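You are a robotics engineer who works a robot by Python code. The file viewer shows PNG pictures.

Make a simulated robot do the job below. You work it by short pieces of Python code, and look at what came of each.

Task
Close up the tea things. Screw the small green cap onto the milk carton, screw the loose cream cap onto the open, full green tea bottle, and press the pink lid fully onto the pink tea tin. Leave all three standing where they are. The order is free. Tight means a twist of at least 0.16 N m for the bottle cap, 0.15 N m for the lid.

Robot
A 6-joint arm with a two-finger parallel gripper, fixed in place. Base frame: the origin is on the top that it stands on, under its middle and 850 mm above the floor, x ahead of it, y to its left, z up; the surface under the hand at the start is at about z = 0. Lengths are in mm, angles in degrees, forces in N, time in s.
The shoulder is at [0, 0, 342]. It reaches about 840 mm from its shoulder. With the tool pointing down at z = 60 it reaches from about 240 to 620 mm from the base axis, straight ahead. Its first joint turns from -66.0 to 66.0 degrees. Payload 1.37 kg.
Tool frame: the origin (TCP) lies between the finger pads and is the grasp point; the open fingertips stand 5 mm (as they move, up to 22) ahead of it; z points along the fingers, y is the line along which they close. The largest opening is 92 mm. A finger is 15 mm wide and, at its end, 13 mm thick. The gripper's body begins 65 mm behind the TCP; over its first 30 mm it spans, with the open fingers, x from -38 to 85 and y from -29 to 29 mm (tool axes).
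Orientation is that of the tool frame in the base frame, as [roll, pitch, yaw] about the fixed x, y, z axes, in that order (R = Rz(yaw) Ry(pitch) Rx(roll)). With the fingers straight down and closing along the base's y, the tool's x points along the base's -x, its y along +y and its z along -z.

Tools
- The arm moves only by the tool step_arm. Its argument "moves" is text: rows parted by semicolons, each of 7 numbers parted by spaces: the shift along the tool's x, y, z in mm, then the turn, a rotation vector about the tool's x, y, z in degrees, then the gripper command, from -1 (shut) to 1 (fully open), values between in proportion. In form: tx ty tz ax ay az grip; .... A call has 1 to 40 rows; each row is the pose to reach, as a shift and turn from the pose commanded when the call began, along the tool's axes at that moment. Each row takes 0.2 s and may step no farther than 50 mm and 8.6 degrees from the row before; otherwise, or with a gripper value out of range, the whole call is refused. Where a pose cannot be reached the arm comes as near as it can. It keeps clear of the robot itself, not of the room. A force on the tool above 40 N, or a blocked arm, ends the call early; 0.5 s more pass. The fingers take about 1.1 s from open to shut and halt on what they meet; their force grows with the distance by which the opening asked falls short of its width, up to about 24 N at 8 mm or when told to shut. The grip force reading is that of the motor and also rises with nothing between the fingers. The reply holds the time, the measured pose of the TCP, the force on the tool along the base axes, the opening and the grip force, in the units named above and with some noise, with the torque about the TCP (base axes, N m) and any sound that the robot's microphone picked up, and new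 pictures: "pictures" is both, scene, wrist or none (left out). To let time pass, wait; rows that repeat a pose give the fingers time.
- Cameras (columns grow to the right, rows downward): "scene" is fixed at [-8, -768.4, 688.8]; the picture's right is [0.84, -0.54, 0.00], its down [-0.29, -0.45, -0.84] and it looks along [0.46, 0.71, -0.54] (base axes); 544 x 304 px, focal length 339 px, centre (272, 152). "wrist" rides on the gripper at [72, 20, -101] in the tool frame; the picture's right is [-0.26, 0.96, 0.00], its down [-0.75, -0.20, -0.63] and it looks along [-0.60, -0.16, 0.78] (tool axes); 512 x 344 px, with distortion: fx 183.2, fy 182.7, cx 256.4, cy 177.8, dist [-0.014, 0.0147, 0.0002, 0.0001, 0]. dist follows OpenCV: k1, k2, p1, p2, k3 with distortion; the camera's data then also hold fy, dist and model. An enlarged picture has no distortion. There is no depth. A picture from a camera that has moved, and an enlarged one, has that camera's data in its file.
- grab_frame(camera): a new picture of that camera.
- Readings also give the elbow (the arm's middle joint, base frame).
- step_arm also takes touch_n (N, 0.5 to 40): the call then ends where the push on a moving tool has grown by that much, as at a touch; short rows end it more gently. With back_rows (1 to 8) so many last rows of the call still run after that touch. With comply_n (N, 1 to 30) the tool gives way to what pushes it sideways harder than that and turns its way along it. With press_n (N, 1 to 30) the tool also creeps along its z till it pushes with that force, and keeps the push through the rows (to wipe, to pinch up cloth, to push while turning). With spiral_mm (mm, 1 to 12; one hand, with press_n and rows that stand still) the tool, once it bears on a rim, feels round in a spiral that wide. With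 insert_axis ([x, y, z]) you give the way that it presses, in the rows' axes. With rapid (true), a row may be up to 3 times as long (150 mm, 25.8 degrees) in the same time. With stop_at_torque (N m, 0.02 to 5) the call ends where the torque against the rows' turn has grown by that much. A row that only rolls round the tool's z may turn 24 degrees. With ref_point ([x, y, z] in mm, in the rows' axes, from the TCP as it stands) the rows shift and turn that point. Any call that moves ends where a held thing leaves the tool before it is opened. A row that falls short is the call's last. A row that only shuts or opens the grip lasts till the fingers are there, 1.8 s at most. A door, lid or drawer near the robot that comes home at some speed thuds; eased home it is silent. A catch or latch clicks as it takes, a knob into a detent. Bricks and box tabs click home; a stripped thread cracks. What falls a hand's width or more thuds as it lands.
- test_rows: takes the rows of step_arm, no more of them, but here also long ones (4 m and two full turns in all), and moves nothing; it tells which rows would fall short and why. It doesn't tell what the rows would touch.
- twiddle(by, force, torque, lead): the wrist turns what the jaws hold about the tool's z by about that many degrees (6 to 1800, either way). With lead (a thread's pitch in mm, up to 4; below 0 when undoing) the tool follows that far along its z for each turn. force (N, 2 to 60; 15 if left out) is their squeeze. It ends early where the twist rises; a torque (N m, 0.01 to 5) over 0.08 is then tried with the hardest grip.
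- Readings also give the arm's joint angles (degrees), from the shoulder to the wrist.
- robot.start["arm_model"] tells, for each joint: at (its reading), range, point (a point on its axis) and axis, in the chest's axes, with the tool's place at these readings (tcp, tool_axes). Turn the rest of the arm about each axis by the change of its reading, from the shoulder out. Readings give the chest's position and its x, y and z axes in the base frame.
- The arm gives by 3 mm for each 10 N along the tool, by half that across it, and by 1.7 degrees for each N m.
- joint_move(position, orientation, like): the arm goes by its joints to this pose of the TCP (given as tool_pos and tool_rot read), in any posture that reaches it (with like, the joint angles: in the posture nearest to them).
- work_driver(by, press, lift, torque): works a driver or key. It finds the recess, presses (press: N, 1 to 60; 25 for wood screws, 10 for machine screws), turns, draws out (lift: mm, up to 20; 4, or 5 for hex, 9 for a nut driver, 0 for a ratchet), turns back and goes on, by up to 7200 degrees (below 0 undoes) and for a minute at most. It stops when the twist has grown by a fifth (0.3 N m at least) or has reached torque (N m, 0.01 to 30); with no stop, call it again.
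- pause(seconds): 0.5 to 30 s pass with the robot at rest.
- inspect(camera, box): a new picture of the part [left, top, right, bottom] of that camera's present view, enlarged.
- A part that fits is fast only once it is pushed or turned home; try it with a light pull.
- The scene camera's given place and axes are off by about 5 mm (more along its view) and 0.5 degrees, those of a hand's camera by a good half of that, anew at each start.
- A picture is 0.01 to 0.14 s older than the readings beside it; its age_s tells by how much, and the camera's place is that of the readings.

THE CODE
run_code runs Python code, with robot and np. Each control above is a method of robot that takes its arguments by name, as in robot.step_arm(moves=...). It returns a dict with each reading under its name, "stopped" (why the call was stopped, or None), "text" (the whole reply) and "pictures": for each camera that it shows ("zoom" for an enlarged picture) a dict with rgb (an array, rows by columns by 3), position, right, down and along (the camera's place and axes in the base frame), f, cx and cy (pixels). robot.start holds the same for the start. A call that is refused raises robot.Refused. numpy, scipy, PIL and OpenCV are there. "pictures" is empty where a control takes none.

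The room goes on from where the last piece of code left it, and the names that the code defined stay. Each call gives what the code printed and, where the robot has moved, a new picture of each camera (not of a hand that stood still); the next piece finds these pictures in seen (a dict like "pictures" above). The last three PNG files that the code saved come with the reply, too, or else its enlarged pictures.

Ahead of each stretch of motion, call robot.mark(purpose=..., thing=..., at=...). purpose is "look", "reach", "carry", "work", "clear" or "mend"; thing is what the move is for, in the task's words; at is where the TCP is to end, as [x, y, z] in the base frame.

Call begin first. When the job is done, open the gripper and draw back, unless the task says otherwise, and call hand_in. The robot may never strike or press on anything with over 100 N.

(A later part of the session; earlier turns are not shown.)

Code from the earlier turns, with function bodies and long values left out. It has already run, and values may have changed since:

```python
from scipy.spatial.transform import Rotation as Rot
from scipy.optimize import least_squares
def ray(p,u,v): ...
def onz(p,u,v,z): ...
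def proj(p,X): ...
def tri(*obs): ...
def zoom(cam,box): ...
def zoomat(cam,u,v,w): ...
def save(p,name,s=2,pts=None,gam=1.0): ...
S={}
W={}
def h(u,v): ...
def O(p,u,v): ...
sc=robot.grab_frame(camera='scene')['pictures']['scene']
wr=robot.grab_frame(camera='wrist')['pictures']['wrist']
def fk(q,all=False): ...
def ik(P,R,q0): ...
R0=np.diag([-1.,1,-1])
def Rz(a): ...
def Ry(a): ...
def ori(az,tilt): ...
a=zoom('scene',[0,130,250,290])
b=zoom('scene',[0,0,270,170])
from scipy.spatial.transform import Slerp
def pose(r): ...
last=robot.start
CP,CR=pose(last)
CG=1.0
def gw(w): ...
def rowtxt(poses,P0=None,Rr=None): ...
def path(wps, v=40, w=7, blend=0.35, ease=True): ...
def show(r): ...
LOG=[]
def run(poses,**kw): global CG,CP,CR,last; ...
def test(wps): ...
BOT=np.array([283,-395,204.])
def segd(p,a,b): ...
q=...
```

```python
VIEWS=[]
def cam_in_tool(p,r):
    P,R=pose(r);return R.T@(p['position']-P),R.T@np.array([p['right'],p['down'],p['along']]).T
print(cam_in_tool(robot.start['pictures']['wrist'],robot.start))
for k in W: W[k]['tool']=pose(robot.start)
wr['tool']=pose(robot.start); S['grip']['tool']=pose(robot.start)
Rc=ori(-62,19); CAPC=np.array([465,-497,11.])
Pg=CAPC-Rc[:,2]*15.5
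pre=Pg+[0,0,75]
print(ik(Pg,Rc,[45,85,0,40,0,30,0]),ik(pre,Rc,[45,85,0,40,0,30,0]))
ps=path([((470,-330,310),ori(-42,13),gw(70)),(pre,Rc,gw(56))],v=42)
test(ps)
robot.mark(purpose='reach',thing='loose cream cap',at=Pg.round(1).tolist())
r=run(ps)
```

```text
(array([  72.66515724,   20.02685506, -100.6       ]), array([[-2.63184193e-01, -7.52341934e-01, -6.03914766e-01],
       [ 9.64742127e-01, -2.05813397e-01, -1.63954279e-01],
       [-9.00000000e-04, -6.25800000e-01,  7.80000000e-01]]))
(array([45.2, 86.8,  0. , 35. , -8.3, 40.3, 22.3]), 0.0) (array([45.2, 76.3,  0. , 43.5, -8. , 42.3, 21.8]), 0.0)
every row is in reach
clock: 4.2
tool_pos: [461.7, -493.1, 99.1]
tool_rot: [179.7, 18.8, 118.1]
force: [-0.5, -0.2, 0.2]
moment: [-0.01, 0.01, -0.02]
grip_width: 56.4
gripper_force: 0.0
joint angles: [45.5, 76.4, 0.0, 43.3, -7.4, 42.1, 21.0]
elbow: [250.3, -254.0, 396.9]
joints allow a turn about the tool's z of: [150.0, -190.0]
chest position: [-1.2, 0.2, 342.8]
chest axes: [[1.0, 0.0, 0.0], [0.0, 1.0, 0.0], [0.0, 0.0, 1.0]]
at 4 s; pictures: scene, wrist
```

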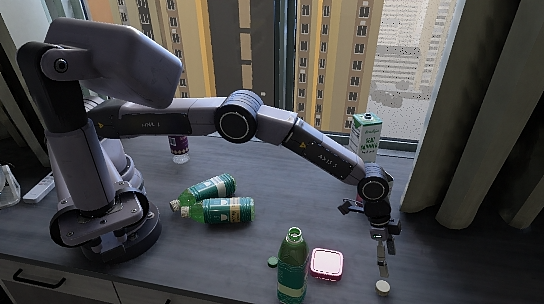

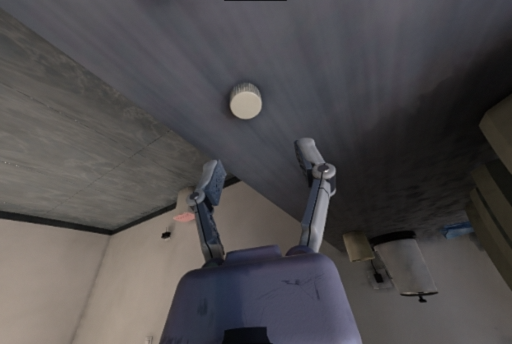

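```python
def wz(name,u,v,w,gam=.7):
    p=zoomat('wrist',u,v,w);p['tool']=pose(last);p['w']=last['grip_width'];W[name]=p;save(p,'w'+name+'.png',gam=gam);return p
def sz(name,u,v,w,gam=.6):
    p=zoomat('scene',u,v,w);p['tool']=pose(last);p['w']=last['grip_width'];S[name]=p;save(p,'s'+name+'.png',gam=gam);return p
print(CP,Rot.from_matrix(CR).as_euler('xyz',degrees=True))
p=wz('c1',246,101,70); print(cam_in_tool(p,last))
wz('f1',265,170,160)
sz('f1',384,260,130)
```

```text
[ 462.63090265 -492.54437592  100.65553792] [-180.   19.  118.]
(array([  72.11345894,   19.25817486, -101.77534937]), array([[-0.26124216, -0.7507124 , -0.60672213],
       [ 0.96523993, -0.20432247, -0.16273118],
       [-0.00171796, -0.62820738,  0.77803814]]))
at 4 s; pictures: wc1.png, wf1.png, sf1.png
```

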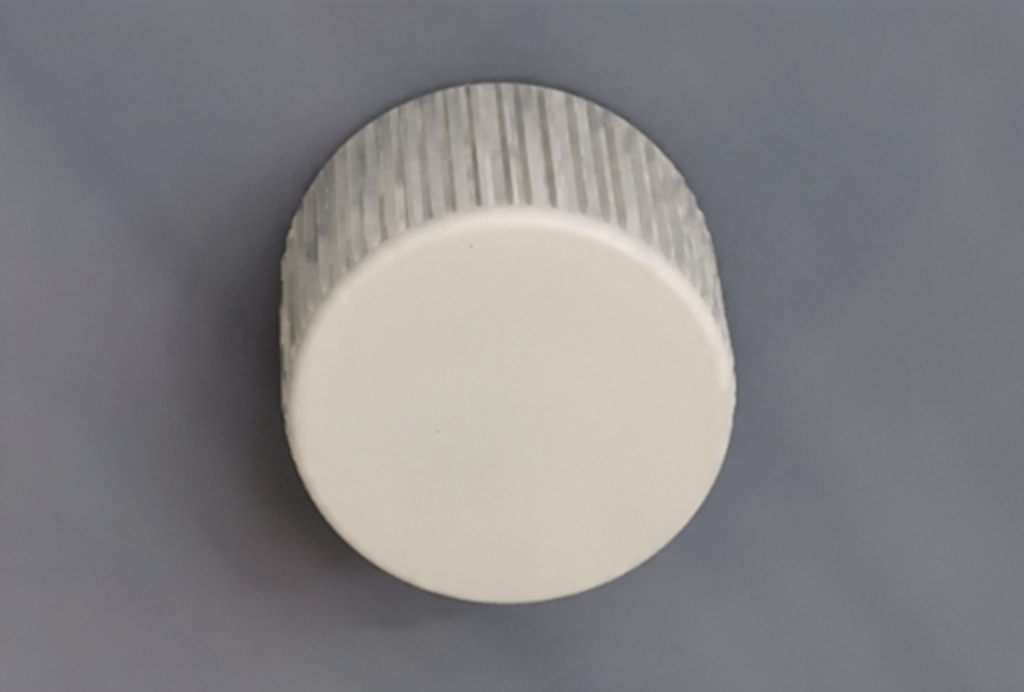

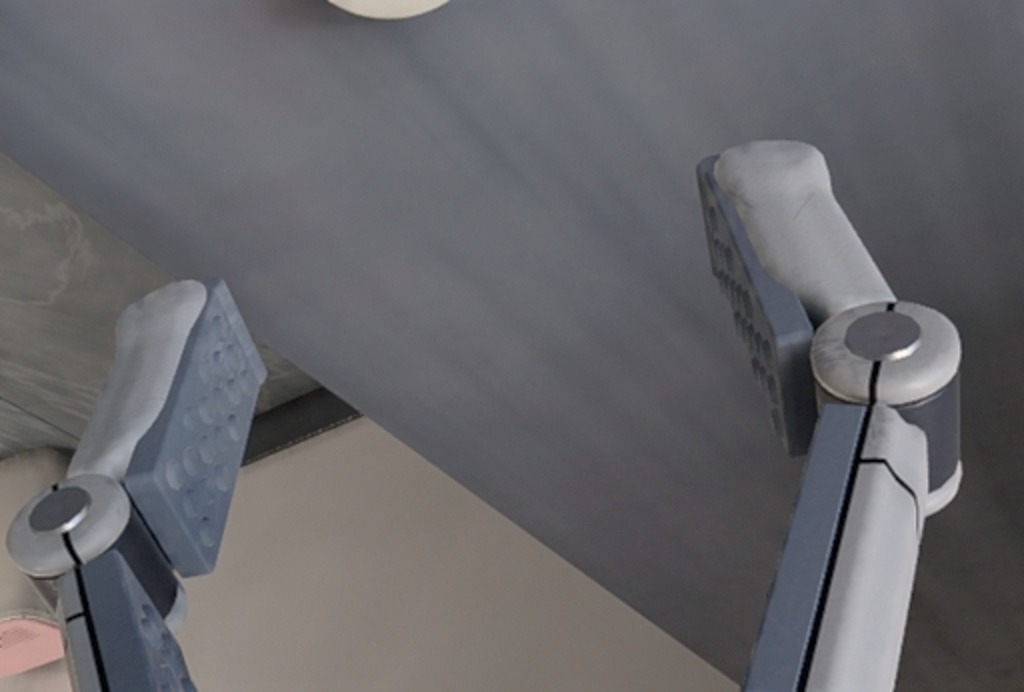

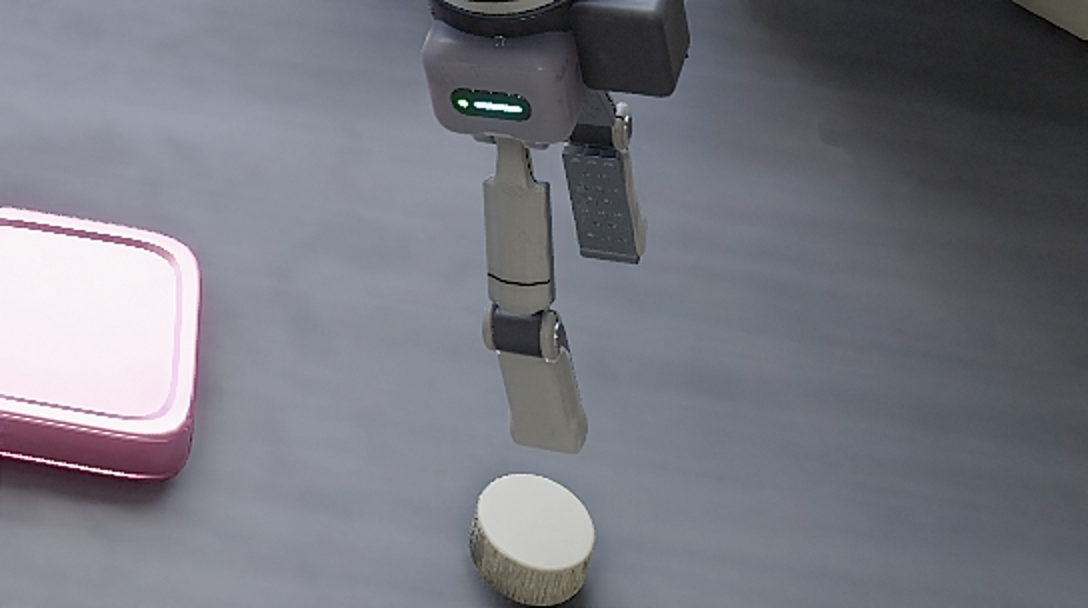

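```python
for i in range(4):
    r=robot.grab_frame(camera='wrist');p=r['pictures']['wrist'];print(r.get('tool_pos'),p['position'],p['along'],p['right'])
print(r['text'])
print(seen['wrist']['position'],W['c1']['position'],W['f1']['position'])
```

```text
None [ 430.6 -395.1  172.3] [ 0.2488 -0.8028 -0.5418] [0.9669 0.2384 0.0906]
None [ 430.6 -395.1  172.3] [ 0.2488 -0.8028 -0.5418] [0.9669 0.2384 0.0906]
None [ 430.6 -395.1  172.3] [ 0.2488 -0.8028 -0.5418] [0.9669 0.2384 0.0906]
None [ 430.6 -395.1  172.3] [ 0.2488 -0.8028 -0.5418] [0.9669 0.2384 0.0906]
taken
[ 430.6 -395.1  172.3] [ 430.6 -395.1  172.3] [ 430.6 -395.1  172.3]
at 4 s; pictures: none, as the robot has not moved
```

```python
def camR(p): 
    M=np.array([p['right'],p['down'],p['along']]).T;U,_,Vt=np.linalg.svd(M);return U@Vt
p=W['c1'];print(CR.T@(p['position']-CP),'\n',CR.T@camR(p))
MT=np.array([72.3,19.7,-101.1])
MR=Rot.from_matrix([CR.T@camR(p),pose(robot.start)[1].T@camR(wr),pose(last)[1].T@camR(p)]).mean().as_matrix()
def tool_of(p):
    R=camR(p)@MR.T;return p['position']-R@MT,R
for p in (wr,W['c1']):
    P,R=tool_of(p);print(P.round(2),Rot.from_matrix(R).as_euler('xyz',degrees=True).round(2))
S['grip']['tool']=tool_of(wr);S['f1']['tool']=tool_of(W['c1'])
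SP=robot.start['pictures']['scene']['position']
CAL=np.zeros(12)
def fix(p,cal=None):
    cal=CAL if cal is None else cal
    q=dict(p);R=camR(p)
    c=cal[:6] if np.allclose(p['position'],SP) else cal[6:]
    q['position']=p['position']+R@c[:3];R=R@Rot.from_rotvec(c[3:],degrees=True).as_matrix()
    q['right'],q['down'],q['along']=R.T;return q
PT={
'cneck':[O(S['carton'],566,215),O(W['carton'],520,586)],
'cfl':[O(S['carton'],558,269),O(W['carton'],525,555)],
'k1':[O(S['carton'],469,389),O(W['carton'],405,483)],
'k2':[O(S['carton'],293,215),O(W['carton'],636,488)],
'k3':[O(S['carton'],641,171),O(W['carton'],639,613)],
'k4':[O(S['carton'],835,341),O(W['carton'],424,609)],
'flap':[O(S['carton'],345,465),O(W['carton'],533,393)],
'bneck':[O(S['neck'],558,197),O(W['neck'],125,488)],
'g':[O(S['g'],497,235),O(W['lid'],521,48)],
'c':[O(S['c'],545,283),O(W['lid'],398,630),O(W['c1'],510,407)],
'lid':[O(S['lid'],556,272),O(W['lid'],535,411)]}
def O3(p,u,v): return (p,(u+.5)/3-.5,(v+.5)/3-.5)
# finger points: (obs, kind, side y, side x, opening)
FP=[(O(W['f1'],220,278),'tip',-1,1,56.4),(O(W['f1'],267,373),'tip',-1,-1,56.4),(O(W['f1'],696,162),'tip',1,1,56.4),(O(W['f1'],713,272),'tip',1,-1,56.4),
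    (O(W['f1'],59,508),'hinge',-1,1,56.4),(O(W['f1'],883,335),'hinge',1,1,56.4),
    (O3(wr,483,652),'hinge',-1,1,92),(O3(wr,1111,531),'hinge',1,1,92),(O3(wr,579,522),'tip',-1,1,92),(O3(wr,975,431),'tip',1,1,92),
    (O(S['f1'],581,258),'tip',1,1,56.4),(O(S['f1'],637,264),'tip',1,-1,56.4),(O(S['f1'],558,335),'hinge',-1,-1,56.4),(O(S['f1'],628,125),'hinge',1,-1,56.4),
    (O(S['grip'],519,456),'tip',1,1,92),(O(S['grip'],565,450),'tip',1,-1,92),(O(S['grip'],656,400),'hinge',-1,1,92),(O(S['grip'],490,313),'hinge',1,1,92)]
def BA(verbose=True):
    global CAL,PX,FG
    names=list(PT);ws=sorted({f[4] for f in FP})
    x0=np.r_[CAL,7.5,9,8,30,[15]*len(ws),np.concatenate([tri(*PT[n])[0] for n in names])]
    def res(x,det=False):
        cal=x[:12];a,b,c,d=x[12:16];zt=dict(zip(ws,x[16:16+len(ws)]));X=x[16+len(ws):].reshape(-1,3)
        out=[cal/np.array([4,4,7,.4,.4,.4,2.3,2.3,4,.25,.25,.25]),[(a-7.5)/.5,(zt[92]-5)/1]];D={}
        cache={}
        def err(o,Xw):
            k=id(o[0])
            if k not in cache: cache[k]=fix(o[0],cal)
            q=cache[k];dep=(Xw-q['position'])@q['along']
            return (proj(q,Xw)[0]-o[1:])*dep/q['f'],dep
        for n,Xw in zip(names,X):
            for o in PT[n]:
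                e,dep=err(o,Xw);out.append(e/(0.3+dep*.0007));D.setdefault(n,[]).append(e.round(1).tolist())
        for o,k,sy,sx,w in FP:
            isS=np.allclose(o[0]['position'],SP)
            P,R=o[0]['tool'] if isS else tool_of(o[0])
            t=[sx*a,sy*w/2,zt[w]] if k=='tip' else [sx*b,sy*(w/2+c),zt[w]-d]
            e,dep=err(o,P+R@t);out.append(e/(.8 if isS else .4));D.setdefault(('S' if isS else 'W')+k,[]).append(e.round(1).tolist())
        return D if det else np.concatenate(out)
    s=least_squares(res,x0,loss='soft_l1',f_scale=2);x=s.x;CAL=x[:12]
    PX=dict(zip(names,x[16+len(ws):].reshape(-1,3)));FG=(x[12:16],dict(zip(ws,x[16:16+len(ws)].round(1))))
    print('cal',CAL.round(2),'cost',round(s.cost,1));print('finger',FG)
    if verbose:
        D=res(x,True)
        for n in D: print(n,PX[n].round(1) if n in PX else '',D[n])
BA()
```

```text
[  72.24396214   17.46575505 -100.64825584] 
 [[-0.25966051 -0.75327023 -0.60428501]
 [ 0.96567841 -0.2067174  -0.15726765]
 [-0.00645119 -0.62438119  0.78109315]]
[344.1   48.1  428.67] [-1.7989e+02 -6.0000e-02  1.7999e+02]
[ 461.19 -493.5   100.06] [179.81  18.93 118.11]
cal [-1.45  3.96 -4.24 -0.3  -0.05  0.13 -1.32 -0.52  0.87  0.21 -0.13  0.09] cost 10.9
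finger (array([ 7.47899156,  8.32493683,  9.44433218, 38.26721758]), {56.4: np.float64(17.1), 92: np.float64(4.7)})
cneck [ 722.3 -160.   231. ] [[0.1, -0.2], [-0.0, -0.1]]
cfl [ 722.5 -160.1  220.9] [[0.1, -0.1], [-0.0, -0.1]]
k1 [ 681.3 -180.5  219.4] [[0.1, -0.2], [-0.0, -0.1]]
k2 [ 702.4 -118.2  218.6] [[-0.1, 0.1], [0.0, 0.1]]
k3 [ 764.4 -139.4  219.1] [[-0.0, 0.1], [0.0, 0.0]]
k4 [ 743.4 -201.8  219.8] [[0.1, -0.2], [-0.0, -0.1]]
flap [ 689.8 -149.4  188.4] [[0.2, -0.3], [-0.0, -0.2]]
bneck [ 278.9 -400.1  199.6] [[0.5, -0.2], [-0.0, -0.2]]
g [ 289.6 -303.4    9.3] [[-0.2, 0.1], [-0.0, 0.1]]
c [ 459.5 -501.9   14.3] [[0.1, -0.1], [-0.1, -0.3], [0.1, 0.0]]
lid [ 394.6 -381.1   15.5] [[-1.3, 0.6], [0.0, 0.8]]
Wtip  [[0.1, -0.3], [-0.0, -0.1], [-0.1, -0.1], [0.0, -0.1], [0.6, 0.1], [0.0, 0.0]]
Whinge  [[0.1, 0.4], [-0.1, 0.3], [-0.6, 0.2], [-0.1, -0.2]]
Stip  [[-0.1, -0.5], [0.3, 0.1], [0.1, -0.4], [0.2, -0.9]]
Shinge  [[0.1, -0.2], [-0.1, 0.9], [-0.2, 0.7], [-0.1, 1.0]]
at 4 s; pictures: none, as the robot has not moved
```

```python
def circ(obs,z=None,x0=None,r=None):
    # obs: list of (pic,[uv...]) in doubled pixels; horizontal circle
    rs=[ray(fix(p),*h(*uv)) for p,L in obs for uv in L]
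    def f(x):
        zz=x[2] if z is None else z; rr=x[3] if r is None else r
        return [np.linalg.norm((o+d*(zz-o[2])/d[2])[:2]-x[:2])-rr for o,d in rs]+[1e-4*(x[2]-x0[2]),1e-4*(x[3]-14)]
    s=least_squares(f,np.r_[x0,14.]);return s.x.round(2),s.fun[:-2].round(1)
top=[(W['c1'],[(510,207),(505,603),(286,420),(735,390),(350,545),(680,530),(350,277),(670,265)]),(S['c'],[(505,157),(696,320),(585,410),(394,245)])]
print(circ(top,x0=PX['c']))
bot=[(W['c1'],[(497,83),(400,105),(330,160),(600,105),(680,172)]),(S['c'],[(562,501),(450,463),(650,470),(400,420)])]
print(circ(bot,x0=PX['c'],r=15.2))
print('green',circ([(S['g'],[(497,394),(420,370),(575,369),(388,325)]),(W['lid'],[(585,62),(570,90),(560,15)])],x0=PX['g']))
print('bneck',circ([(S['neck'],[(555,112),(560,283),(673,197),(470,140),(480,257)])],x0=PX['bneck'],z=PX['bneck'][2]))
print('cneck',circ([(S['carton'],[(563,184),(568,247),(498,212),(634,218)]),(W['carton'],[(482,585),(558,587),(520,565),(520,607)])],x0=PX['cneck']))
```

```text
(array([ 459.46, -502.19,   15.12,   15.17]), array([ 0. ,  0.2, -0. ,  0.2, -0. ,  0.1, -0.5,  0. , -0.2, -0.4,  0.2,
        0.5]))
(array([ 4.5945e+02, -5.0256e+02, -5.0000e-02,  1.4000e+01]), array([-0.2, -0.2, -0.3,  0. ,  0.2, -0.1,  0. , -0.1,  0.6]))
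green (array([ 290.24, -303.93,    0.54,   14.38]), array([ 0.3,  0.4, -0.5, -0.3, -0. ,  0.2, -0.1]))
bneck (array([ 278.42, -400.05,  199.64,   12.52]), array([ 0.1,  0. , -0. , -0.1, -0. ]))
cneck (array([ 722.35, -160.17,  230.92,   11.34]), array([ 0.4,  0.8,  0.1, -0.5, -0.4, -0.2, -0.5,  0.2]))
at 4 s; pictures: none, as the robot has not moved
```

```python
def ztip(w): return 22-57.3+np.sqrt(57.3**2-(w/2-5)**2)
def now():
    p=robot.grab_frame(camera='wrist')['pictures']['wrist'];return tool_of(p)
def eul(R): return Rot.from_matrix(R).as_euler('xyz',degrees=True).round(2)
CAPC=np.array([459.5,-502.3,10.])
Pg=CAPC-Rc[:,2]*15.9
off=CP-now()[0];print(off)
robot.mark(purpose='reach',thing='loose cream cap',at=Pg.round(1).tolist())
r=run(path([(Pg+off+[0,0,25],Rc,gw(48)),(Pg+off,Rc,gw(46))],v=18))
P,R=now();print('err',P-Pg,eul(R))
if not r['stopped'] and np.linalg.norm(P-Pg)<1.8:
    r=run([(CP,CR,-1)]);P,R=now();print(P,eul(R));GP=(P,R)
wz('c2',250,160,120);sz('c2',383,280,60)
```

```text
[1.43708005 0.95222932 0.59621965]
clock: 5.8
tool_pos: [457.2, -498.0, 25.2]
tool_rot: [179.7, 18.9, 117.8]
force: [-0.3, 0.6, -0.3]
moment: [0.01, 0.0, 0.03]
grip_width: 47.2
gripper_force: 0.1
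joint angles: [46.0, 86.9, 0.0, 34.6, -7.6, 40.4, 21.2]
elbow: [249.5, -258.4, 332.2]
joints allow a turn about the tool's z of: [150.0, -190.0]
chest position: [-1.2, 0.2, 342.8]
chest axes: [[1.0, 0.0, 0.0], [0.0, 1.0, 0.0], [0.0, 0.0, 1.0]]
err [-1.17119173 -0.42527123  1.40871604] [179.91  18.84 117.77]
at 6 s; pictures: scene, wrist, wc2.png, sc2.png
```

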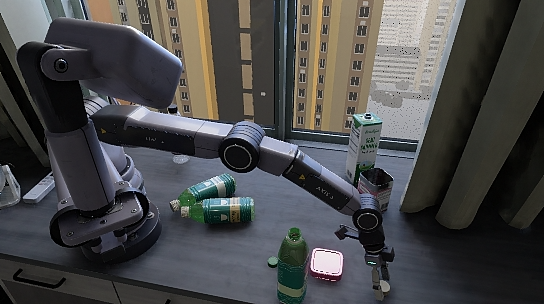

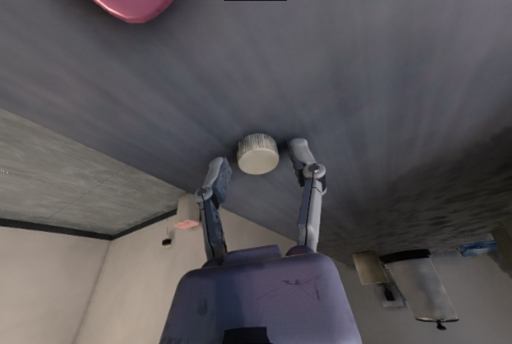

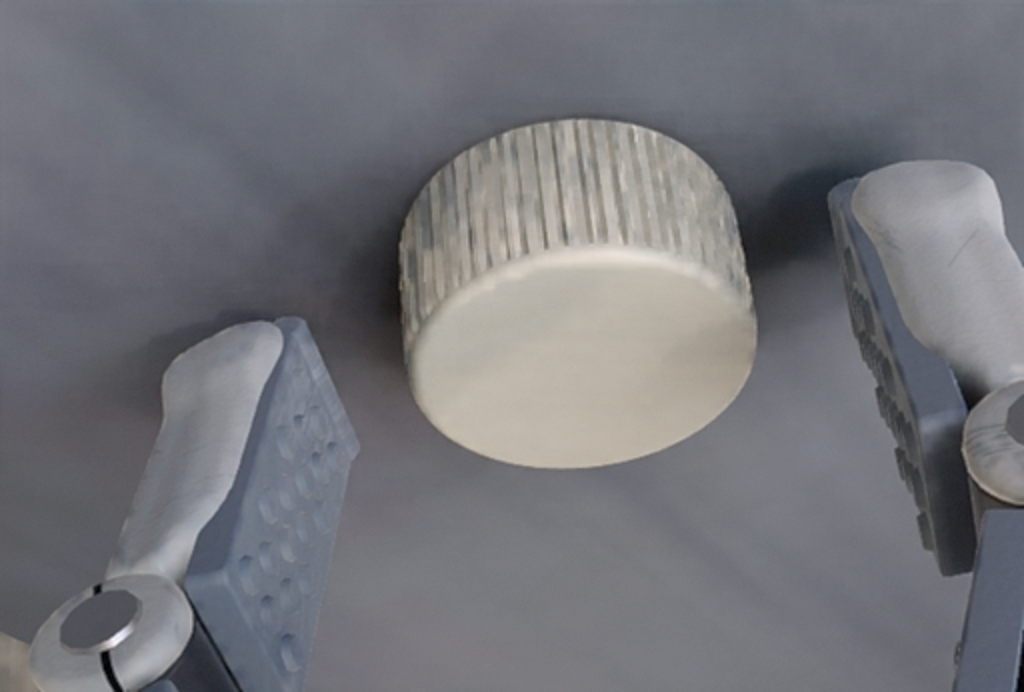

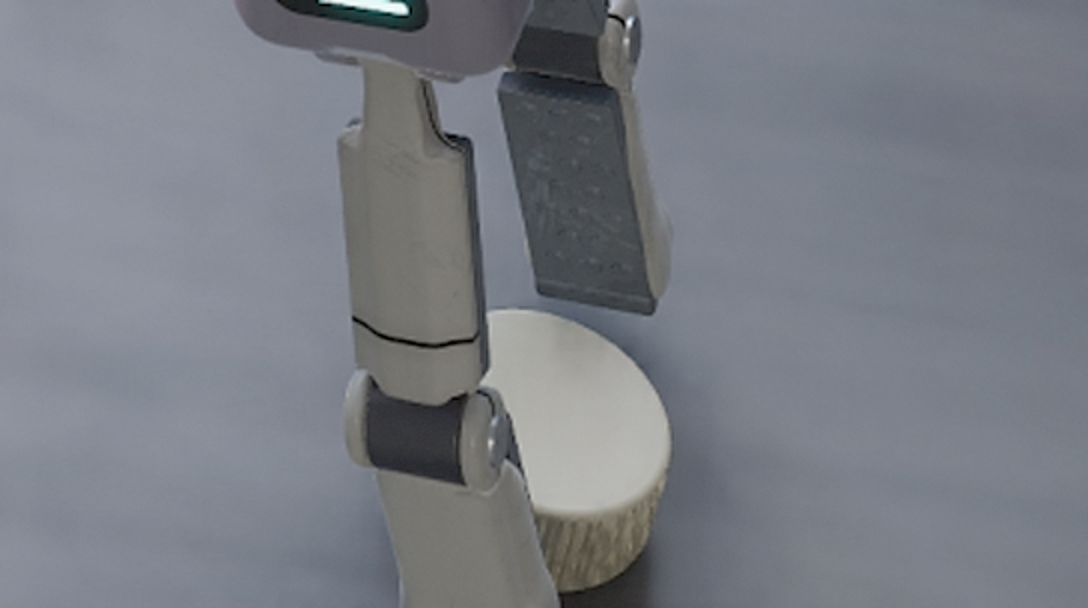

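```python
Ps,Rs=pose(robot.start);Rs2=Rz(-0.05)@R0
CP=np.array([344.1,47.7,429.0])+Rs2@Rs.T@(CP-Ps);CR=Rs2@Rs.T@CR
print(CP,eul(CR))
t,e=circ([(W['c2'],[(590,246),(560,468),(409,370),(757,330),(470,288),(700,265),(470,446),(680,437)])],x0=PX['c'],r=15.1);print(t,e)
b,e=circ([(W['c2'],[(580,118),(470,148),(690,152),(410,215),(730,205)])],x0=PX['c'],r=15.2);print(b,e)
P,R=tool_of(W['c2']);tt=R.T@(t[:3]-P);print(tt,R.T@(b[:3]-P))
mid=R.T@(t[:3]-[0,0,5]-P);print('axis point',mid)
if abs(mid[0])<2 and abs(mid[1])<2:
    r=run([(CP,CR,-1)])
    wz('c3',250,160,120)
```

```text
[ 456.57997091 -497.47350257   25.42996501] [180.    19.   117.85]
[ 458.45 -502.35   14.45   14.  ] [ 0.2  0.4  0.1 -0.  -0.4  0.1 -0.1 -0.4]
[ 428.78 -415.05   97.78   14.  ] [ 0.  0.  0. -0. -0.]
[-0.76482816  0.28359705 12.93307276] [ 58.50961857  14.86481567 -95.323178  ]
axis point [ 0.85010155  0.2764624  17.66508619]
clock: 6.8
tool_pos: [457.2, -498.1, 25.3]
tool_rot: [179.7, 18.9, 117.8]
force: [0.0, 1.1, 0.3]
mean force: [-0.06, -0.13, -0.11]
moment: [0.0, -0.03, 0.01]
grip_width: 30.3
gripper_force: 24.2
joint angles: [46.0, 86.9, 0.0, 34.7, -7.6, 40.4, 21.2]
elbow: [249.5, -258.4, 332.2]
joints allow a turn about the tool's z of: [150.0, -190.0]
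chest position: [-1.2, 0.2, 342.8]
chest axes: [[1.0, 0.0, 0.0], [0.0, 1.0, 0.0], [0.0, 0.0, 1.0]]
at 7 s; pictures: scene, wrist, wc3.png
```

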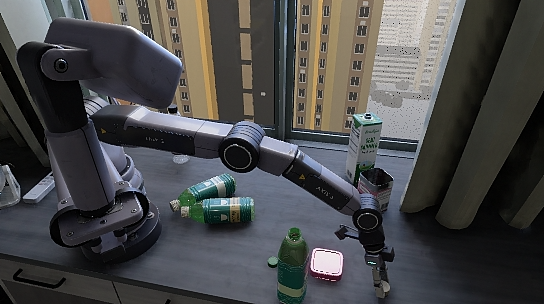

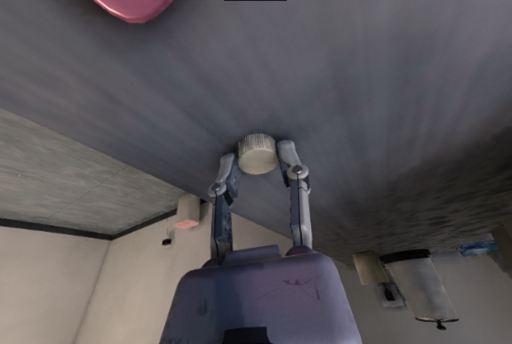

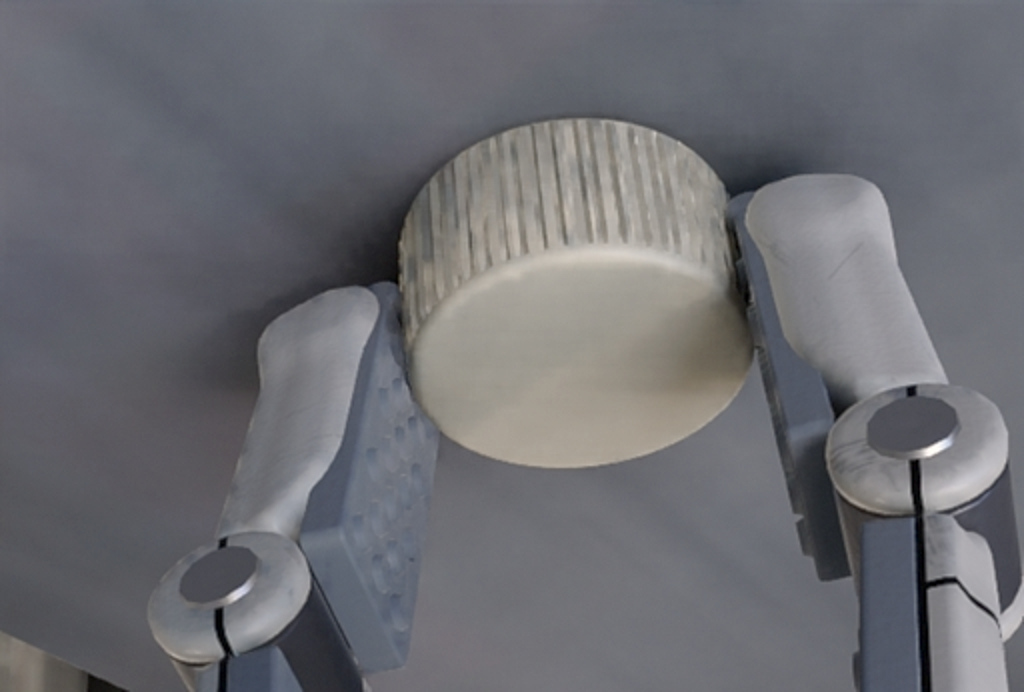

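```python
HB=Rc.T@np.array([2.3,-4.3,-26.0]);HB[1]=0;print(HB)
BN=np.array([278.6,-400.1,199.6])
def held(X,R): return np.array(X,float)-R@HB
R1=ori(95,19)
wps=[(np.array([450,-490,110]),ori(-62,19),-1),(np.array([385,-445,265]),ori(0,19),-1),(held(BN+[0,0,42],ori(85,19)),ori(85,19),-1),(held(BN+[0,0,12],R1),R1,-1)]
ps=path(wps,v=35,w=7.8)
q=last['joint angles']
for P,R,g in ps:
    q,e=ik(P,R,q);c=P+R@HB;print(c.round(),q,e,round(np.linalg.norm(c[:2]-BN[:2])))
test(ps)
test(wps+[(held(BN,ori(a,19)),ori(a,19),-1) for a in range(80,-216,-15)])
```

```text
[ 3.85398922  0.         26.1711028 ]
[ 458. -501.   13.] [46.  84.   0.  38.9 -8.3 39.1 21.8] 0.0 205
[ 456. -498.   38.] [45.9 79.5  0.  43.9 -8.3 38.5 21.9] 0.0 203
[ 453. -495.   71.] [45.9 74.4  0.  49.  -8.3 38.6 21.7] 0.0 198
[ 448. -491.   96.] [46.5 69.7  0.  54.4 -5.7 37.3 14.6] 0.0 192
[ 440. -485.  115.] [47.5 65.7  0.  59.6 -1.2 35.8  2.9] 0.0 182
[ 433. -479.  134.] [48.6 62.1  0.  63.5  3.6 35.5 -9.1] 0.0 173
[ 425. -473.  153.] [ 49.6  59.    0.   66.5   8.2  36.4 -20.9] 0.0 164
[ 418. -467.  172.] [ 50.7  56.2   0.   68.6  12.2  38.4 -32.1] 0.0 154
[ 410. -461.  190.] [ 51.7  53.6   0.   70.   15.3  41.2 -42.5] 0.0 145
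[ 402. -455.  207.] [ 52.7  51.6   0.   70.8  17.7  44.5 -52.1] 0.0 135
[ 394. -449.  220.] [ 53.7  50.    0.   71.2  19.5  47.9 -61.2] 0.0 125
[ 385. -444.  229.] [ 54.7  48.9   0.   71.3  20.7  51.3 -69.8] 0.0 115
[ 376. -439.  236.] [ 55.6  48.3   0.   71.3  21.5  54.5 -78.1] 0.0 105
[ 367. -435.  239.] [ 56.5  47.9   0.   71.3  21.9  57.6 -86.1] 0.0 95
[ 357. -431.  240.] [ 57.3  47.9   0.   71.3  21.8  60.4 -94. ] 0.0 84
[ 347. -427.  240.] [  58.    47.9    0.    71.2   21.4   63.1 -101.5] 0.0 73
[ 337. -422.  240.] [  58.5   47.9    0.    71.    20.6   65.7 -108.9] 0.0 63
[ 327. -418.  240.] [  59.    47.9    0.    71.    19.5   68.2 -116. ] 0.0 52
[ 317. -415.  241.] [  59.3   47.9    0.    71.    18.2   70.4 -123. ] 0.0 41
[ 307. -411.  241.] [  59.6   47.8    0.    71.2   16.6   72.4 -129.9] 0.0 30
[ 297. -407.  241.] [  59.7   47.6    0.    71.7   14.8   74.  -136.7] 0.0 20
[ 287. -403.  241.] [  59.8   47.2    0.    72.3   12.9   75.3 -143.4] 0.0 9
[ 279. -400.  237.] [  59.6   47.4    0.    73.    10.8   75.8 -150.1] 0.0 0
[ 279. -400.  221.] [  59.    49.1    0.    72.9    9.4   75.  -154.8] 0.0 0
[ 279. -400.  212.] [  58.7   50.1    0.    72.8    8.6   74.4 -157.3] 0.0 0
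every row is in reach
every row is in reach
at 7 s; pictures: scene, wrist
```

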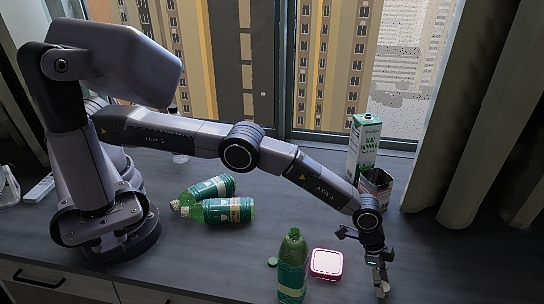

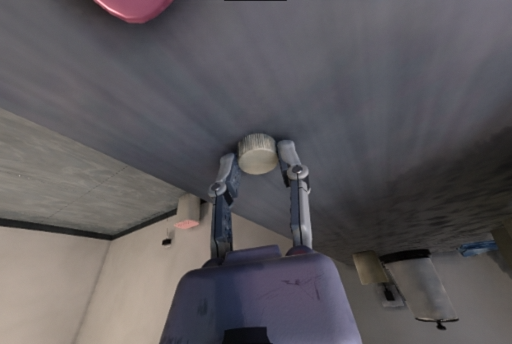

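```python
wps=[(np.array([450,-490,125]),ori(-55,19),-1),(np.array([385,-445,270]),ori(0,19),-1),(held(BN+[0,0,44],ori(85,19)),ori(85,19),-1),(held(BN+[0,0,16],R1),R1,-1)]
ps=path(wps,v=35,w=7.8)
robot.mark(purpose='carry',thing='cream cap onto the green tea bottle',at=held(BN,R1).round(1).tolist())
r=run(ps);print(CP,eul(CR),now()[0])
wz('b1',255,140,130);sz('b1',294,232,56)
```

```text
clock: 12.1
tool_pos: [279.6, -405.7, 241.4]
tool_rot: [-179.8, 19.2, -84.9]
force: [-0.8, 0.0, -0.2]
moment: [-0.01, 0.03, -0.04]
grip_width: 30.0
gripper_force: 23.9
joint angles: [58.8, 50.0, 0.0, 72.1, 8.8, 75.3, -157.3]
elbow: [153.5, -250.9, 547.8]
joints allow a turn about the tool's z of: [330.0, -10.0]
chest position: [-1.2, 0.2, 342.8]
chest axes: [[1.0, 0.0, 0.0], [0.0, 1.0, 0.0], [0.0, 0.0, 1.0]]
[ 279.02501143 -404.95790284  241.6       ] [-180.   19.  -85.] [ 280.39780746 -404.5033868   240.76626403]
at 12 s; pictures: scene, wrist, wb1.png, sb1.png
```

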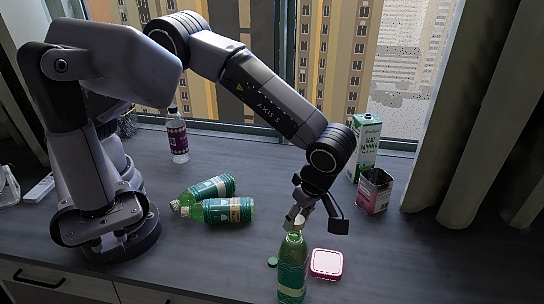

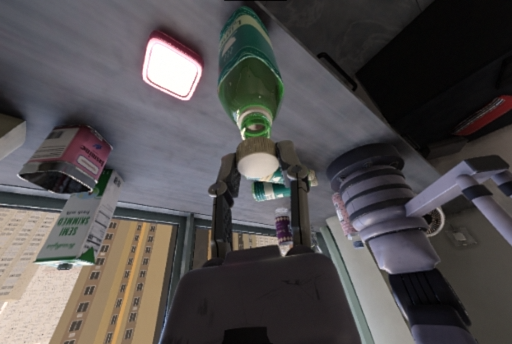

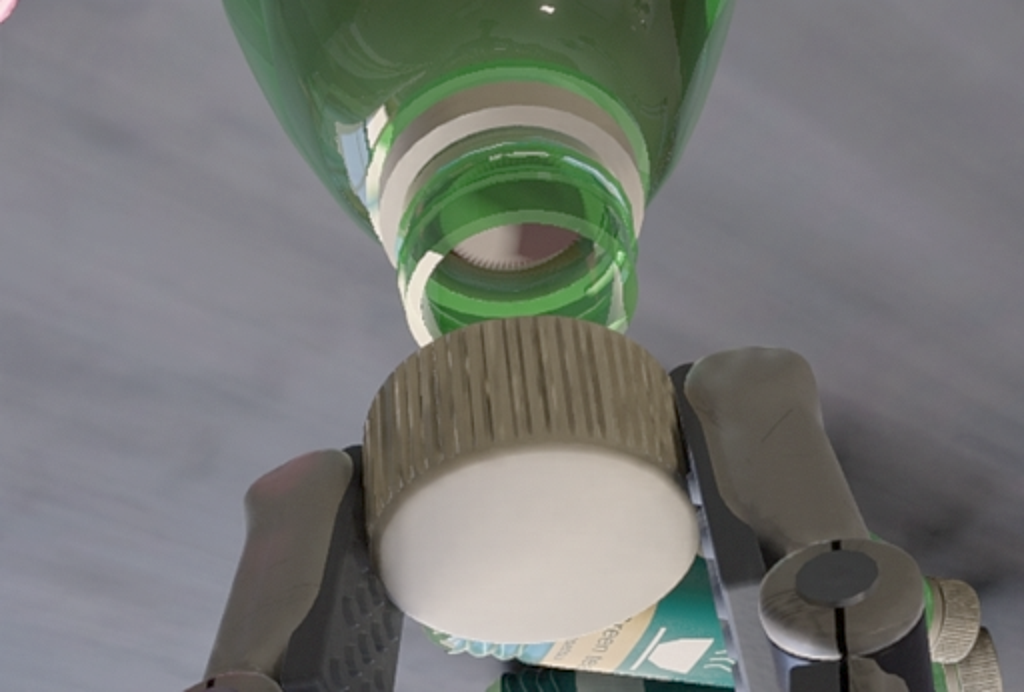

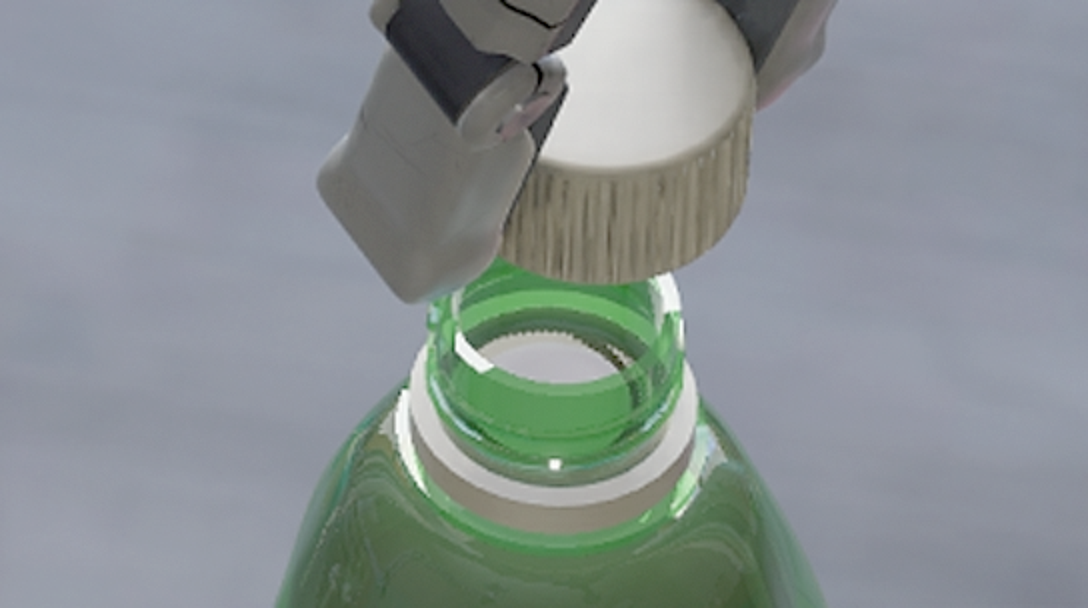

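```python
nW=(W['b1'],[(404,300),(525,208),(418,264),(425,344),(460,226),(590,229),(627,292)])
nS=(S['neck'],[(555,112),(560,283),(673,197),(470,140),(480,257)])
cW=(W['b1'],[(377,558),(699,525),(550,441),(530,643),(430,620),(640,608),(440,474),(650,460)])
cS=(S['b1'],[(610,173),(755,75),(700,147),(550,164),(725,8)])
print('neck wrist only',circ([nW],x0=BN,r=12.5));print('neck both',circ([nW,nS],x0=BN))
print('cap wrist only',circ([cW],x0=BN+[0,0,31],r=15.1));print('cap scene',circ([cS],x0=BN+[0,0,31],z=230));print('cap both',circ([cW,cS],x0=BN+[0,0,31]))
print('cap bottom scene',circ([(S['b1'],[(610,284),(510,255),(700,259),(740,210),(560,278)])],x0=BN,z=215,r=15.2))
wz('tin1',68,160,120);wz('carton1',68,235,110);wz('lid1',172,66,120)
```

```text
neck wrist only (array([ 280.18, -392.42,  191.32,   14.  ]), array([ 0.2,  0.3, -0.2, -0.1, -0.1, -0.2,  0. ]))
neck both (array([ 279.62, -398.08,  197.4 ,   12.19]), array([-0. ,  0. , -0.4, -0.4, -0.3, -0.5, -0.4,  0.3,  0.6,  0.6,  0. ,
        0.3]))
cap wrist only (array([ 280.08, -400.  ,  232.38,   14.  ]), array([-0. , -0.2,  0.3,  0.6, -0.2, -0.4, -0.3,  0.2]))
cap scene (array([ 283.01, -398.8 ,  230.6 ,   15.36]), array([ 0.1,  0.2, -0.3, -0. , -0.1]))
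cap both (array([ 279.77, -403.82,  235.23,   14.61]), array([-0.1, -0.2,  0.2,  0.5, -0.3, -0.4, -0.3,  0.2,  0.1,  0.2, -0.4,
        0.2,  0.3]))
cap bottom scene (array([ 283.19, -399.34,  199.6 ,   14.  ]), array([ 0.2, -0.3,  0.1, -0.3,  0.1]))
at 12 s; pictures: wtin1.png, wcarton1.png, wlid1.png
```

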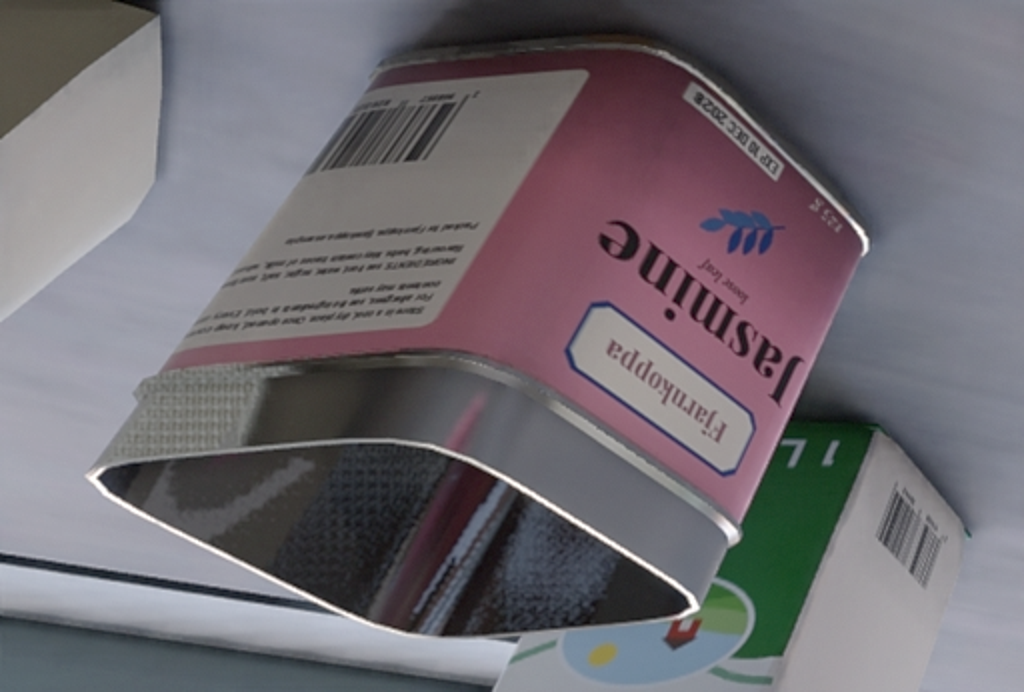

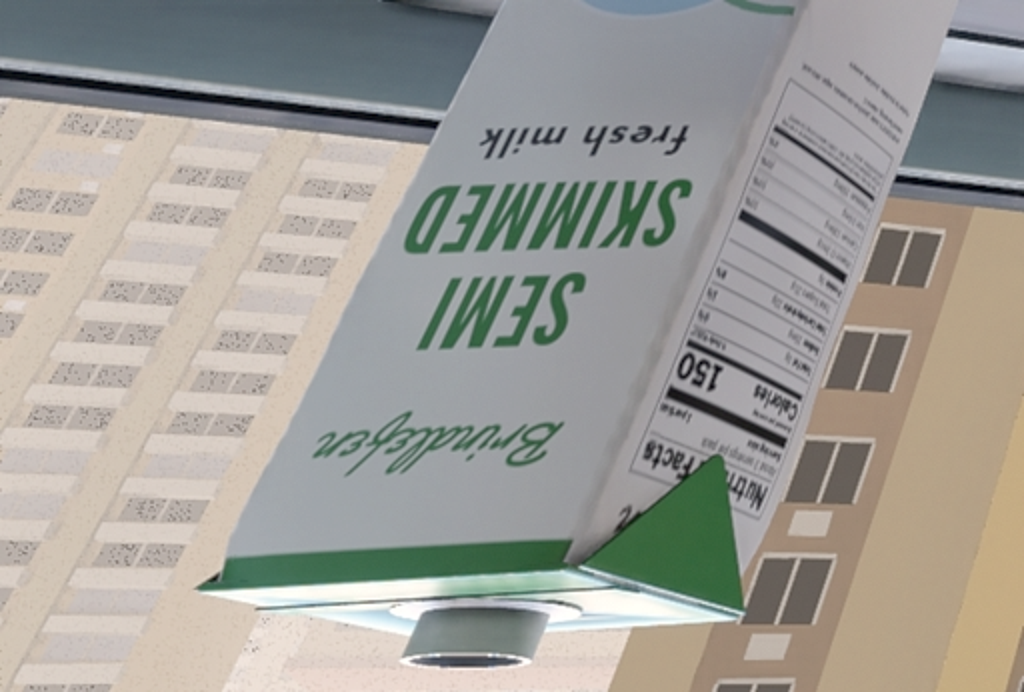

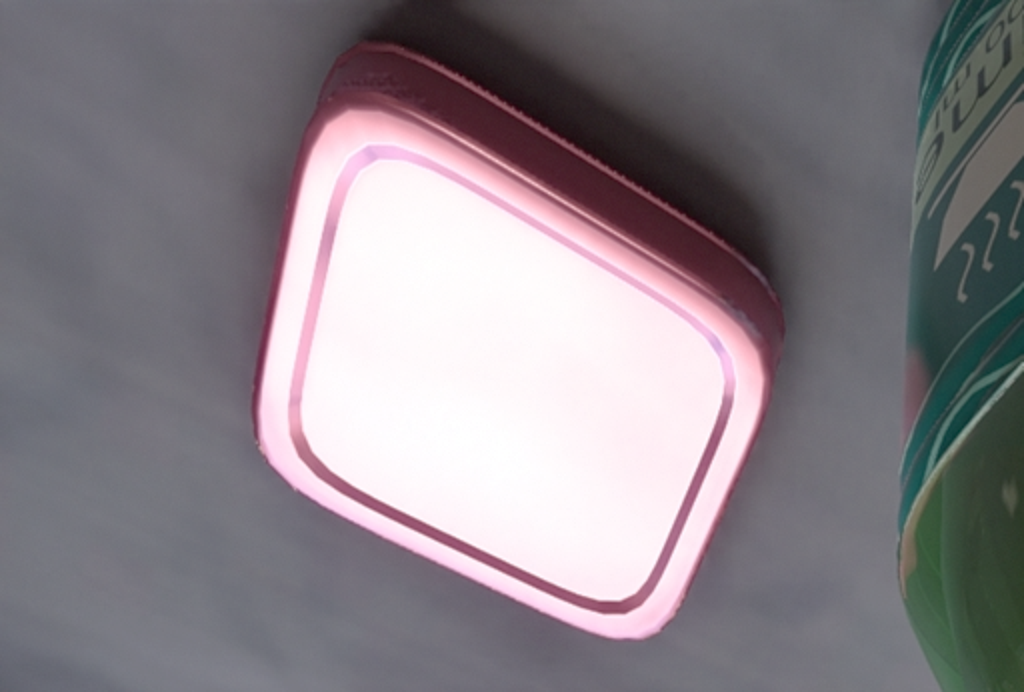

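```python
PT['k1'].append(O(W['carton1'],571,567));PT['k2'].append(O(W['carton1'],744,618));PT['k4'].append(O(W['carton1'],195,589))
PT['flap'].append(O(W['carton1'],717,455));PT['cneck'].append(O(W['carton1'],466,661));PT['cfl'].append(O(W['carton1'],486,610))
PT['kb1']=[O(S['tin'],302,242),O(W['tin1'],880,425)];PT['kb2']=[O(S['tin'],205,118),O(W['tin1'],972,533)]
PT['tl']=[O(S['tin'],528,567),O(W['tin1'],588,71)];PT['e1']=[O(S['tin'],392,499),O(W['tin1'],776,182)];PT['e2']=[O(S['tin'],462,561),O(W['tin1'],682,97)]
for k in('lid','c','bneck'): PT.pop(k)
FP+=[(O(W['c3'],218,575),'hinge',-1,1,30.2),(O(W['c3'],912,427),'hinge',1,1,30.2),(O(S['b1'],503,108),'hinge',1,1,30.2),
     (O(S['c2'],499,441),'hinge',-1,-1,47.2),(O(S['c2'],536,297),'tip',1,1,47.2),(O(S['c2'],654,315),'tip',1,-1,47.2),(O(W['c2'],101,621),'hinge',-1,1,47.2),(O(W['c2'],303,319),'tip',-1,1,47.2),(O(W['c2'],360,448),'tip',-1,-1,47.2),(O(W['c2'],828,190),'tip',1,1,47.2)]
# stations: scene pictures -> wrist picture taken at the same pose
S['grip']['wp']=wr;S['f1']['wp']=W['c1'];S['c2']['wp']=W['c2'];S['b1']['wp']=W['b1']
c2t=(W['c2'],[(590,246),(560,468),(409,370),(757,330),(470,288),(700,265),(470,446),(680,437)])
c2b=(W['c2'],[(580,118),(470,148),(690,152),(410,215),(730,205)])
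CI={'ctop':dict(obs=top+[c2t,(W['lid'],[(356,618),(415,662),(441,640),(385,597)])],x0=[459,-502,15,15],r=(15.05,.15)),
    'cbot':dict(obs=bot+[c2b],x0=[459,-502,0,15.2],r=(15.2,.15),z=(0,.5)),
    'bneck':dict(obs=[nW,nS,(W['neck'],[(15,437),(200,567),(90,530)])],x0=[*BN,12.5]),
    'htop':dict(obs=[cW,cS],x0=[280,-400,231,15],r=(15.05,.15)),
    'hbot':dict(obs=[(S['b1'],[(610,284),(510,255),(700,259),(740,210),(560,278)]),(W['b1'],[(535,316),(425,345),(640,346),(373,405),(675,390)])],x0=[280,-400,216,15],r=(15.2,.15))}
def key(p): return tuple(np.round(p['position'],1))
def isS(p): return np.allclose(p['position'],SP)
ST={}
def tool2(p,st=None):
    st=ST if st is None else st
    P,R=tool_of(p);d=st.get(key(p),np.zeros(6));return P+d[:3],Rot.from_rotvec(d[3:],degrees=True).as_matrix()@R
def fix(p,cal=None,st=None):
    cal=CAL if cal is None else cal
    q=dict(p)
    if isS(p): R=camR(p);o=p['position'];c=cal[:6]
    else:
        P,Rt=tool2(p,st);R=Rt@MR;o=P+Rt@MT;c=cal[6:]
    q['position']=o+R@c[:3];R=R@Rot.from_rotvec(c[3:],degrees=True).as_matrix()
    q['right'],q['down'],q['along']=R.T;return q
def BA(verbose=True,sp=.9,sr=.2):
    global CAL,PX,FG,ST,CX
    names=list(PT);ws=sorted({f[4] for f in FP});cn=list(CI)
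    pics=[o[0] for n in PT for o in PT[n]]+[o[0] for n in CI for o in CI[n]['obs']]
    ks=sorted({key(p) for p in pics if not isS(p)})
    parts=[CAL,[7.5,9,8,38],[15]*len(ws),np.concatenate([tri(*PT[n])[0] for n in names]),np.zeros(6*len(ks)),np.concatenate([CI[n]['x0'] for n in cn])]
    cut=np.cumsum([len(p) for p in parts])[:-1]
    def res(x,det=False):
        cal,(a,b,c,d),zs,X,sv,C=np.split(x,cut);zt=dict(zip(ws,zs));X=X.reshape(-1,3);st=dict(zip(ks,sv.reshape(-1,6)));C=dict(zip(cn,C.reshape(-1,4)))
        out=[cal/np.array([4,4,7,.4,.4,.4,2.3,2.3,4,.25,.25,.25]),[(a-7.5)/.5,(zt[92]-5)/.6],(sv.reshape(-1,6)/[sp,sp,sp,sr,sr,sr]).ravel()];D={}
        out+=[(C['ctop'][:2]-C['cbot'][:2])/.2,(C['htop'][:2]-C['hbot'][:2])/.3]
        cache={}
        def F(p):
            if id(p) not in cache: cache[id(p)]=fix(p,cal,st)
            return cache[id(p)]
        def err(o,Xw):
            q=F(o[0]);dep=(Xw-q['position'])@q['along']
            return (proj(q,Xw)[0]-o[1:])*dep/q['f'],dep
        for n,Xw in zip(names,X):
            for o in PT[n]:
                e,dep=err(o,Xw);out.append(e/(0.2+dep*.0004));D.setdefault(n,[]).append(e.round(1).tolist())
        for o,k,sy,sx,w in FP:
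            s_=isS(o[0]);P,R=tool2(o[0]['wp'] if s_ else o[0],st)
            t=[sx*a,sy*w/2,zt[w]] if k=='tip' else [sx*b,sy*(w/2+c),zt[w]-d]
            e,dep=err(o,P+R@t);out.append(e/(.6 if s_ else .35));D.setdefault(('S' if s_ else 'W')+k,[]).append(e.round(1).tolist())
        for n in cn:
            cc=C[n]
            for p,L in CI[n]['obs']:
                e=np.array([np.linalg.norm(onz(F(p),*h(*uv),cc[2])[:2]-cc[:2])-cc[3] for uv in L]);out.append(e/.4);D.setdefault(n,[]).append(e.round(1).tolist())
            if 'r' in CI[n]: out.append([(cc[3]-CI[n]['r'][0])/CI[n]['r'][1]])
            if 'z' in CI[n]: out.append([(cc[2]-CI[n]['z'][0])/CI[n]['z'][1]])
        return D if det else np.concatenate(out)
    s=least_squares(res,np.concatenate(parts),loss='soft_l1',f_scale=2,max_nfev=12)
    CAL,fg,zs,X,sv,C=np.split(s.x,cut);PX=dict(zip(names,X.reshape(-1,3)));ST=dict(zip(ks,sv.reshape(-1,6)));CX=dict(zip(cn,C.reshape(-1,4)))
    print('cal',CAL.round(2),'cost',round(s.cost,1));print('finger',fg.round(1),dict(zip(ws,zs.round(1).tolist())))
    for k in ST: print(np.array(k),ST[k].round(2))
    D=res(s.x,True)
    for n in D: print(n,PX[n].round(1) if n in PX else CX[n].round(1) if n in CX else '',D[n] if verbose else '')
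import time;t0=time.time();BA();print(time.time()-t0)
```

```text
cal [-1.55  4.09 -4.24 -0.27 -0.08 -0.05 -1.33 -0.76  0.67  0.04 -0.03 -0.02] cost 1032.5
finger [ 7.5  9.1  8.3 38. ] {30.2: 15.1, 47.2: 15.2, 56.4: 15.1, 92: 14.6}
[ 269.  -507.2  312.6] [-0.09 -0.29 -0.33  0.57 -0.09 -0.01]
[271.9  68.  529.8] [-0.08  0.23  0.27  0.08 -0.31  0.06]
[ 426.1 -399.6   98.8] [ 0.16 -0.05 -0.    0.02 -0.05 -0.  ]
[ 430.6 -395.1  172.3] [-0.14  0.11 -0.12  0.19  0.17 -0.04]
cneck [ 724.  -156.4  235.8] [[0.2, -5.0], [1.2, 0.6], [0.3, 0.1]]
cfl [ 724.3 -156.5  225.5] [[0.2, -4.8], [1.2, 0.5], [0.2, 0.3]]
k1 [ 682.5 -176.5  224. ] [[-0.5, -5.0], [1.3, 0.2], [-1.1, 0.8]]
k2 [ 702.9 -114.4  224.2] [[-0.8, -5.2], [1.1, 0.8], [-0.6, -0.5]]
k3 [ 766.  -136.1  225.5] [[0.6, -5.9], [0.6, 1.9]]
k4 [ 745.2 -197.9  224.4] [[-0.0, -4.9], [1.3, 0.2], [-0.1, 0.8]]
flap [ 691.3 -145.7  193.4] [[0.1, -5.4], [1.1, 0.4], [-0.2, 0.1]]
g [ 294.  -298.9   16.1] [[0.7, -9.1], [-0.8, 0.5]]
kb1 [ 727.2 -141.1  -32.2] [[0.9, -10.2], [-0.2, -3.4]]
kb2 [737.3 -85.5 -23.6] [[0.8, -10.2], [-0.4, -3.5]]
tl [ 658.3 -296.4  -14.6] [[2.4, -6.6], [0.9, 1.1]]
e1 [ 662.6 -244.9  -29. ] [[2.5, -8.6], [1.1, -0.8]]
e2 [ 651.7 -280.4  -21. ] [[2.6, -7.1], [1.1, 0.7]]
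Wtip  [[-0.4, 0.5], [-0.5, 0.8], [0.1, 0.7], [0.1, 0.9], [3.2, -6.1], [-3.1, -4.7], [-0.8, 1.4], [-0.6, 1.6], [0.2, 1.4]]
Whinge  [[0.2, 0.6], [-1.1, 0.9], [3.9, -8.7], [-6.5, -6.8], [-0.3, 3.1], [-0.5, 3.1], [-0.2, 1.5]]
Stip  [[-0.9, -0.7], [-0.5, -0.1], [2.3, 9.1], [2.3, 8.5], [-1.5, -1.0], [-1.7, -0.4]]
Shinge  [[0.6, -1.1], [0.0, 1.8], [0.4, 10.7], [1.8, 11.3], [4.4, -1.2], [-0.5, -1.6]]
ctop [ 459.2 -502.    15.1   15.1] [[0.0, 0.3, -0.0, 0.4, 0.1, 0.3, -0.5, 0.1], [1.3, 0.5, -1.1, -0.1], [0.5, 0.1, 0.6, -0.5, 0.2, 0.1, 0.0, -1.0], [-3.5, 6.4, 5.3, -3.7]]
cbot [ 4.591e+02 -5.021e+02  1.000e-01  1.500e+01] [[-0.2, -0.2, -0.3, 0.0, 0.3], [-0.9, -1.5, 0.3, -0.8], [-0.1, 0.2, -0.7, 0.4, -0.5]]
bneck [ 278.8 -400.   199.7   12.4] [[0.0, -0.2, -0.3, -0.4, -0.3, -1.1, -1.4], [0.4, -0.1, -0.0, 0.3, 0.1], [-3.0, 3.9, 1.3]]
htop [ 280.1 -399.8  231.4   15.1] [[-0.1, 0.2, -0.1, 2.0, 0.5, 0.9, -0.8, 0.1], [-1.0, 2.2, 0.1, -1.8, 2.5]]
hbot [ 280.1 -399.9  216.2   14.9] [[-0.9, -2.7, 0.8, 1.7, -1.7], [-0.6, -0.3, -0.3, 0.1, 0.3]]
2.375504732131958
at 12 s; pictures: none, as the robot has not moved
```

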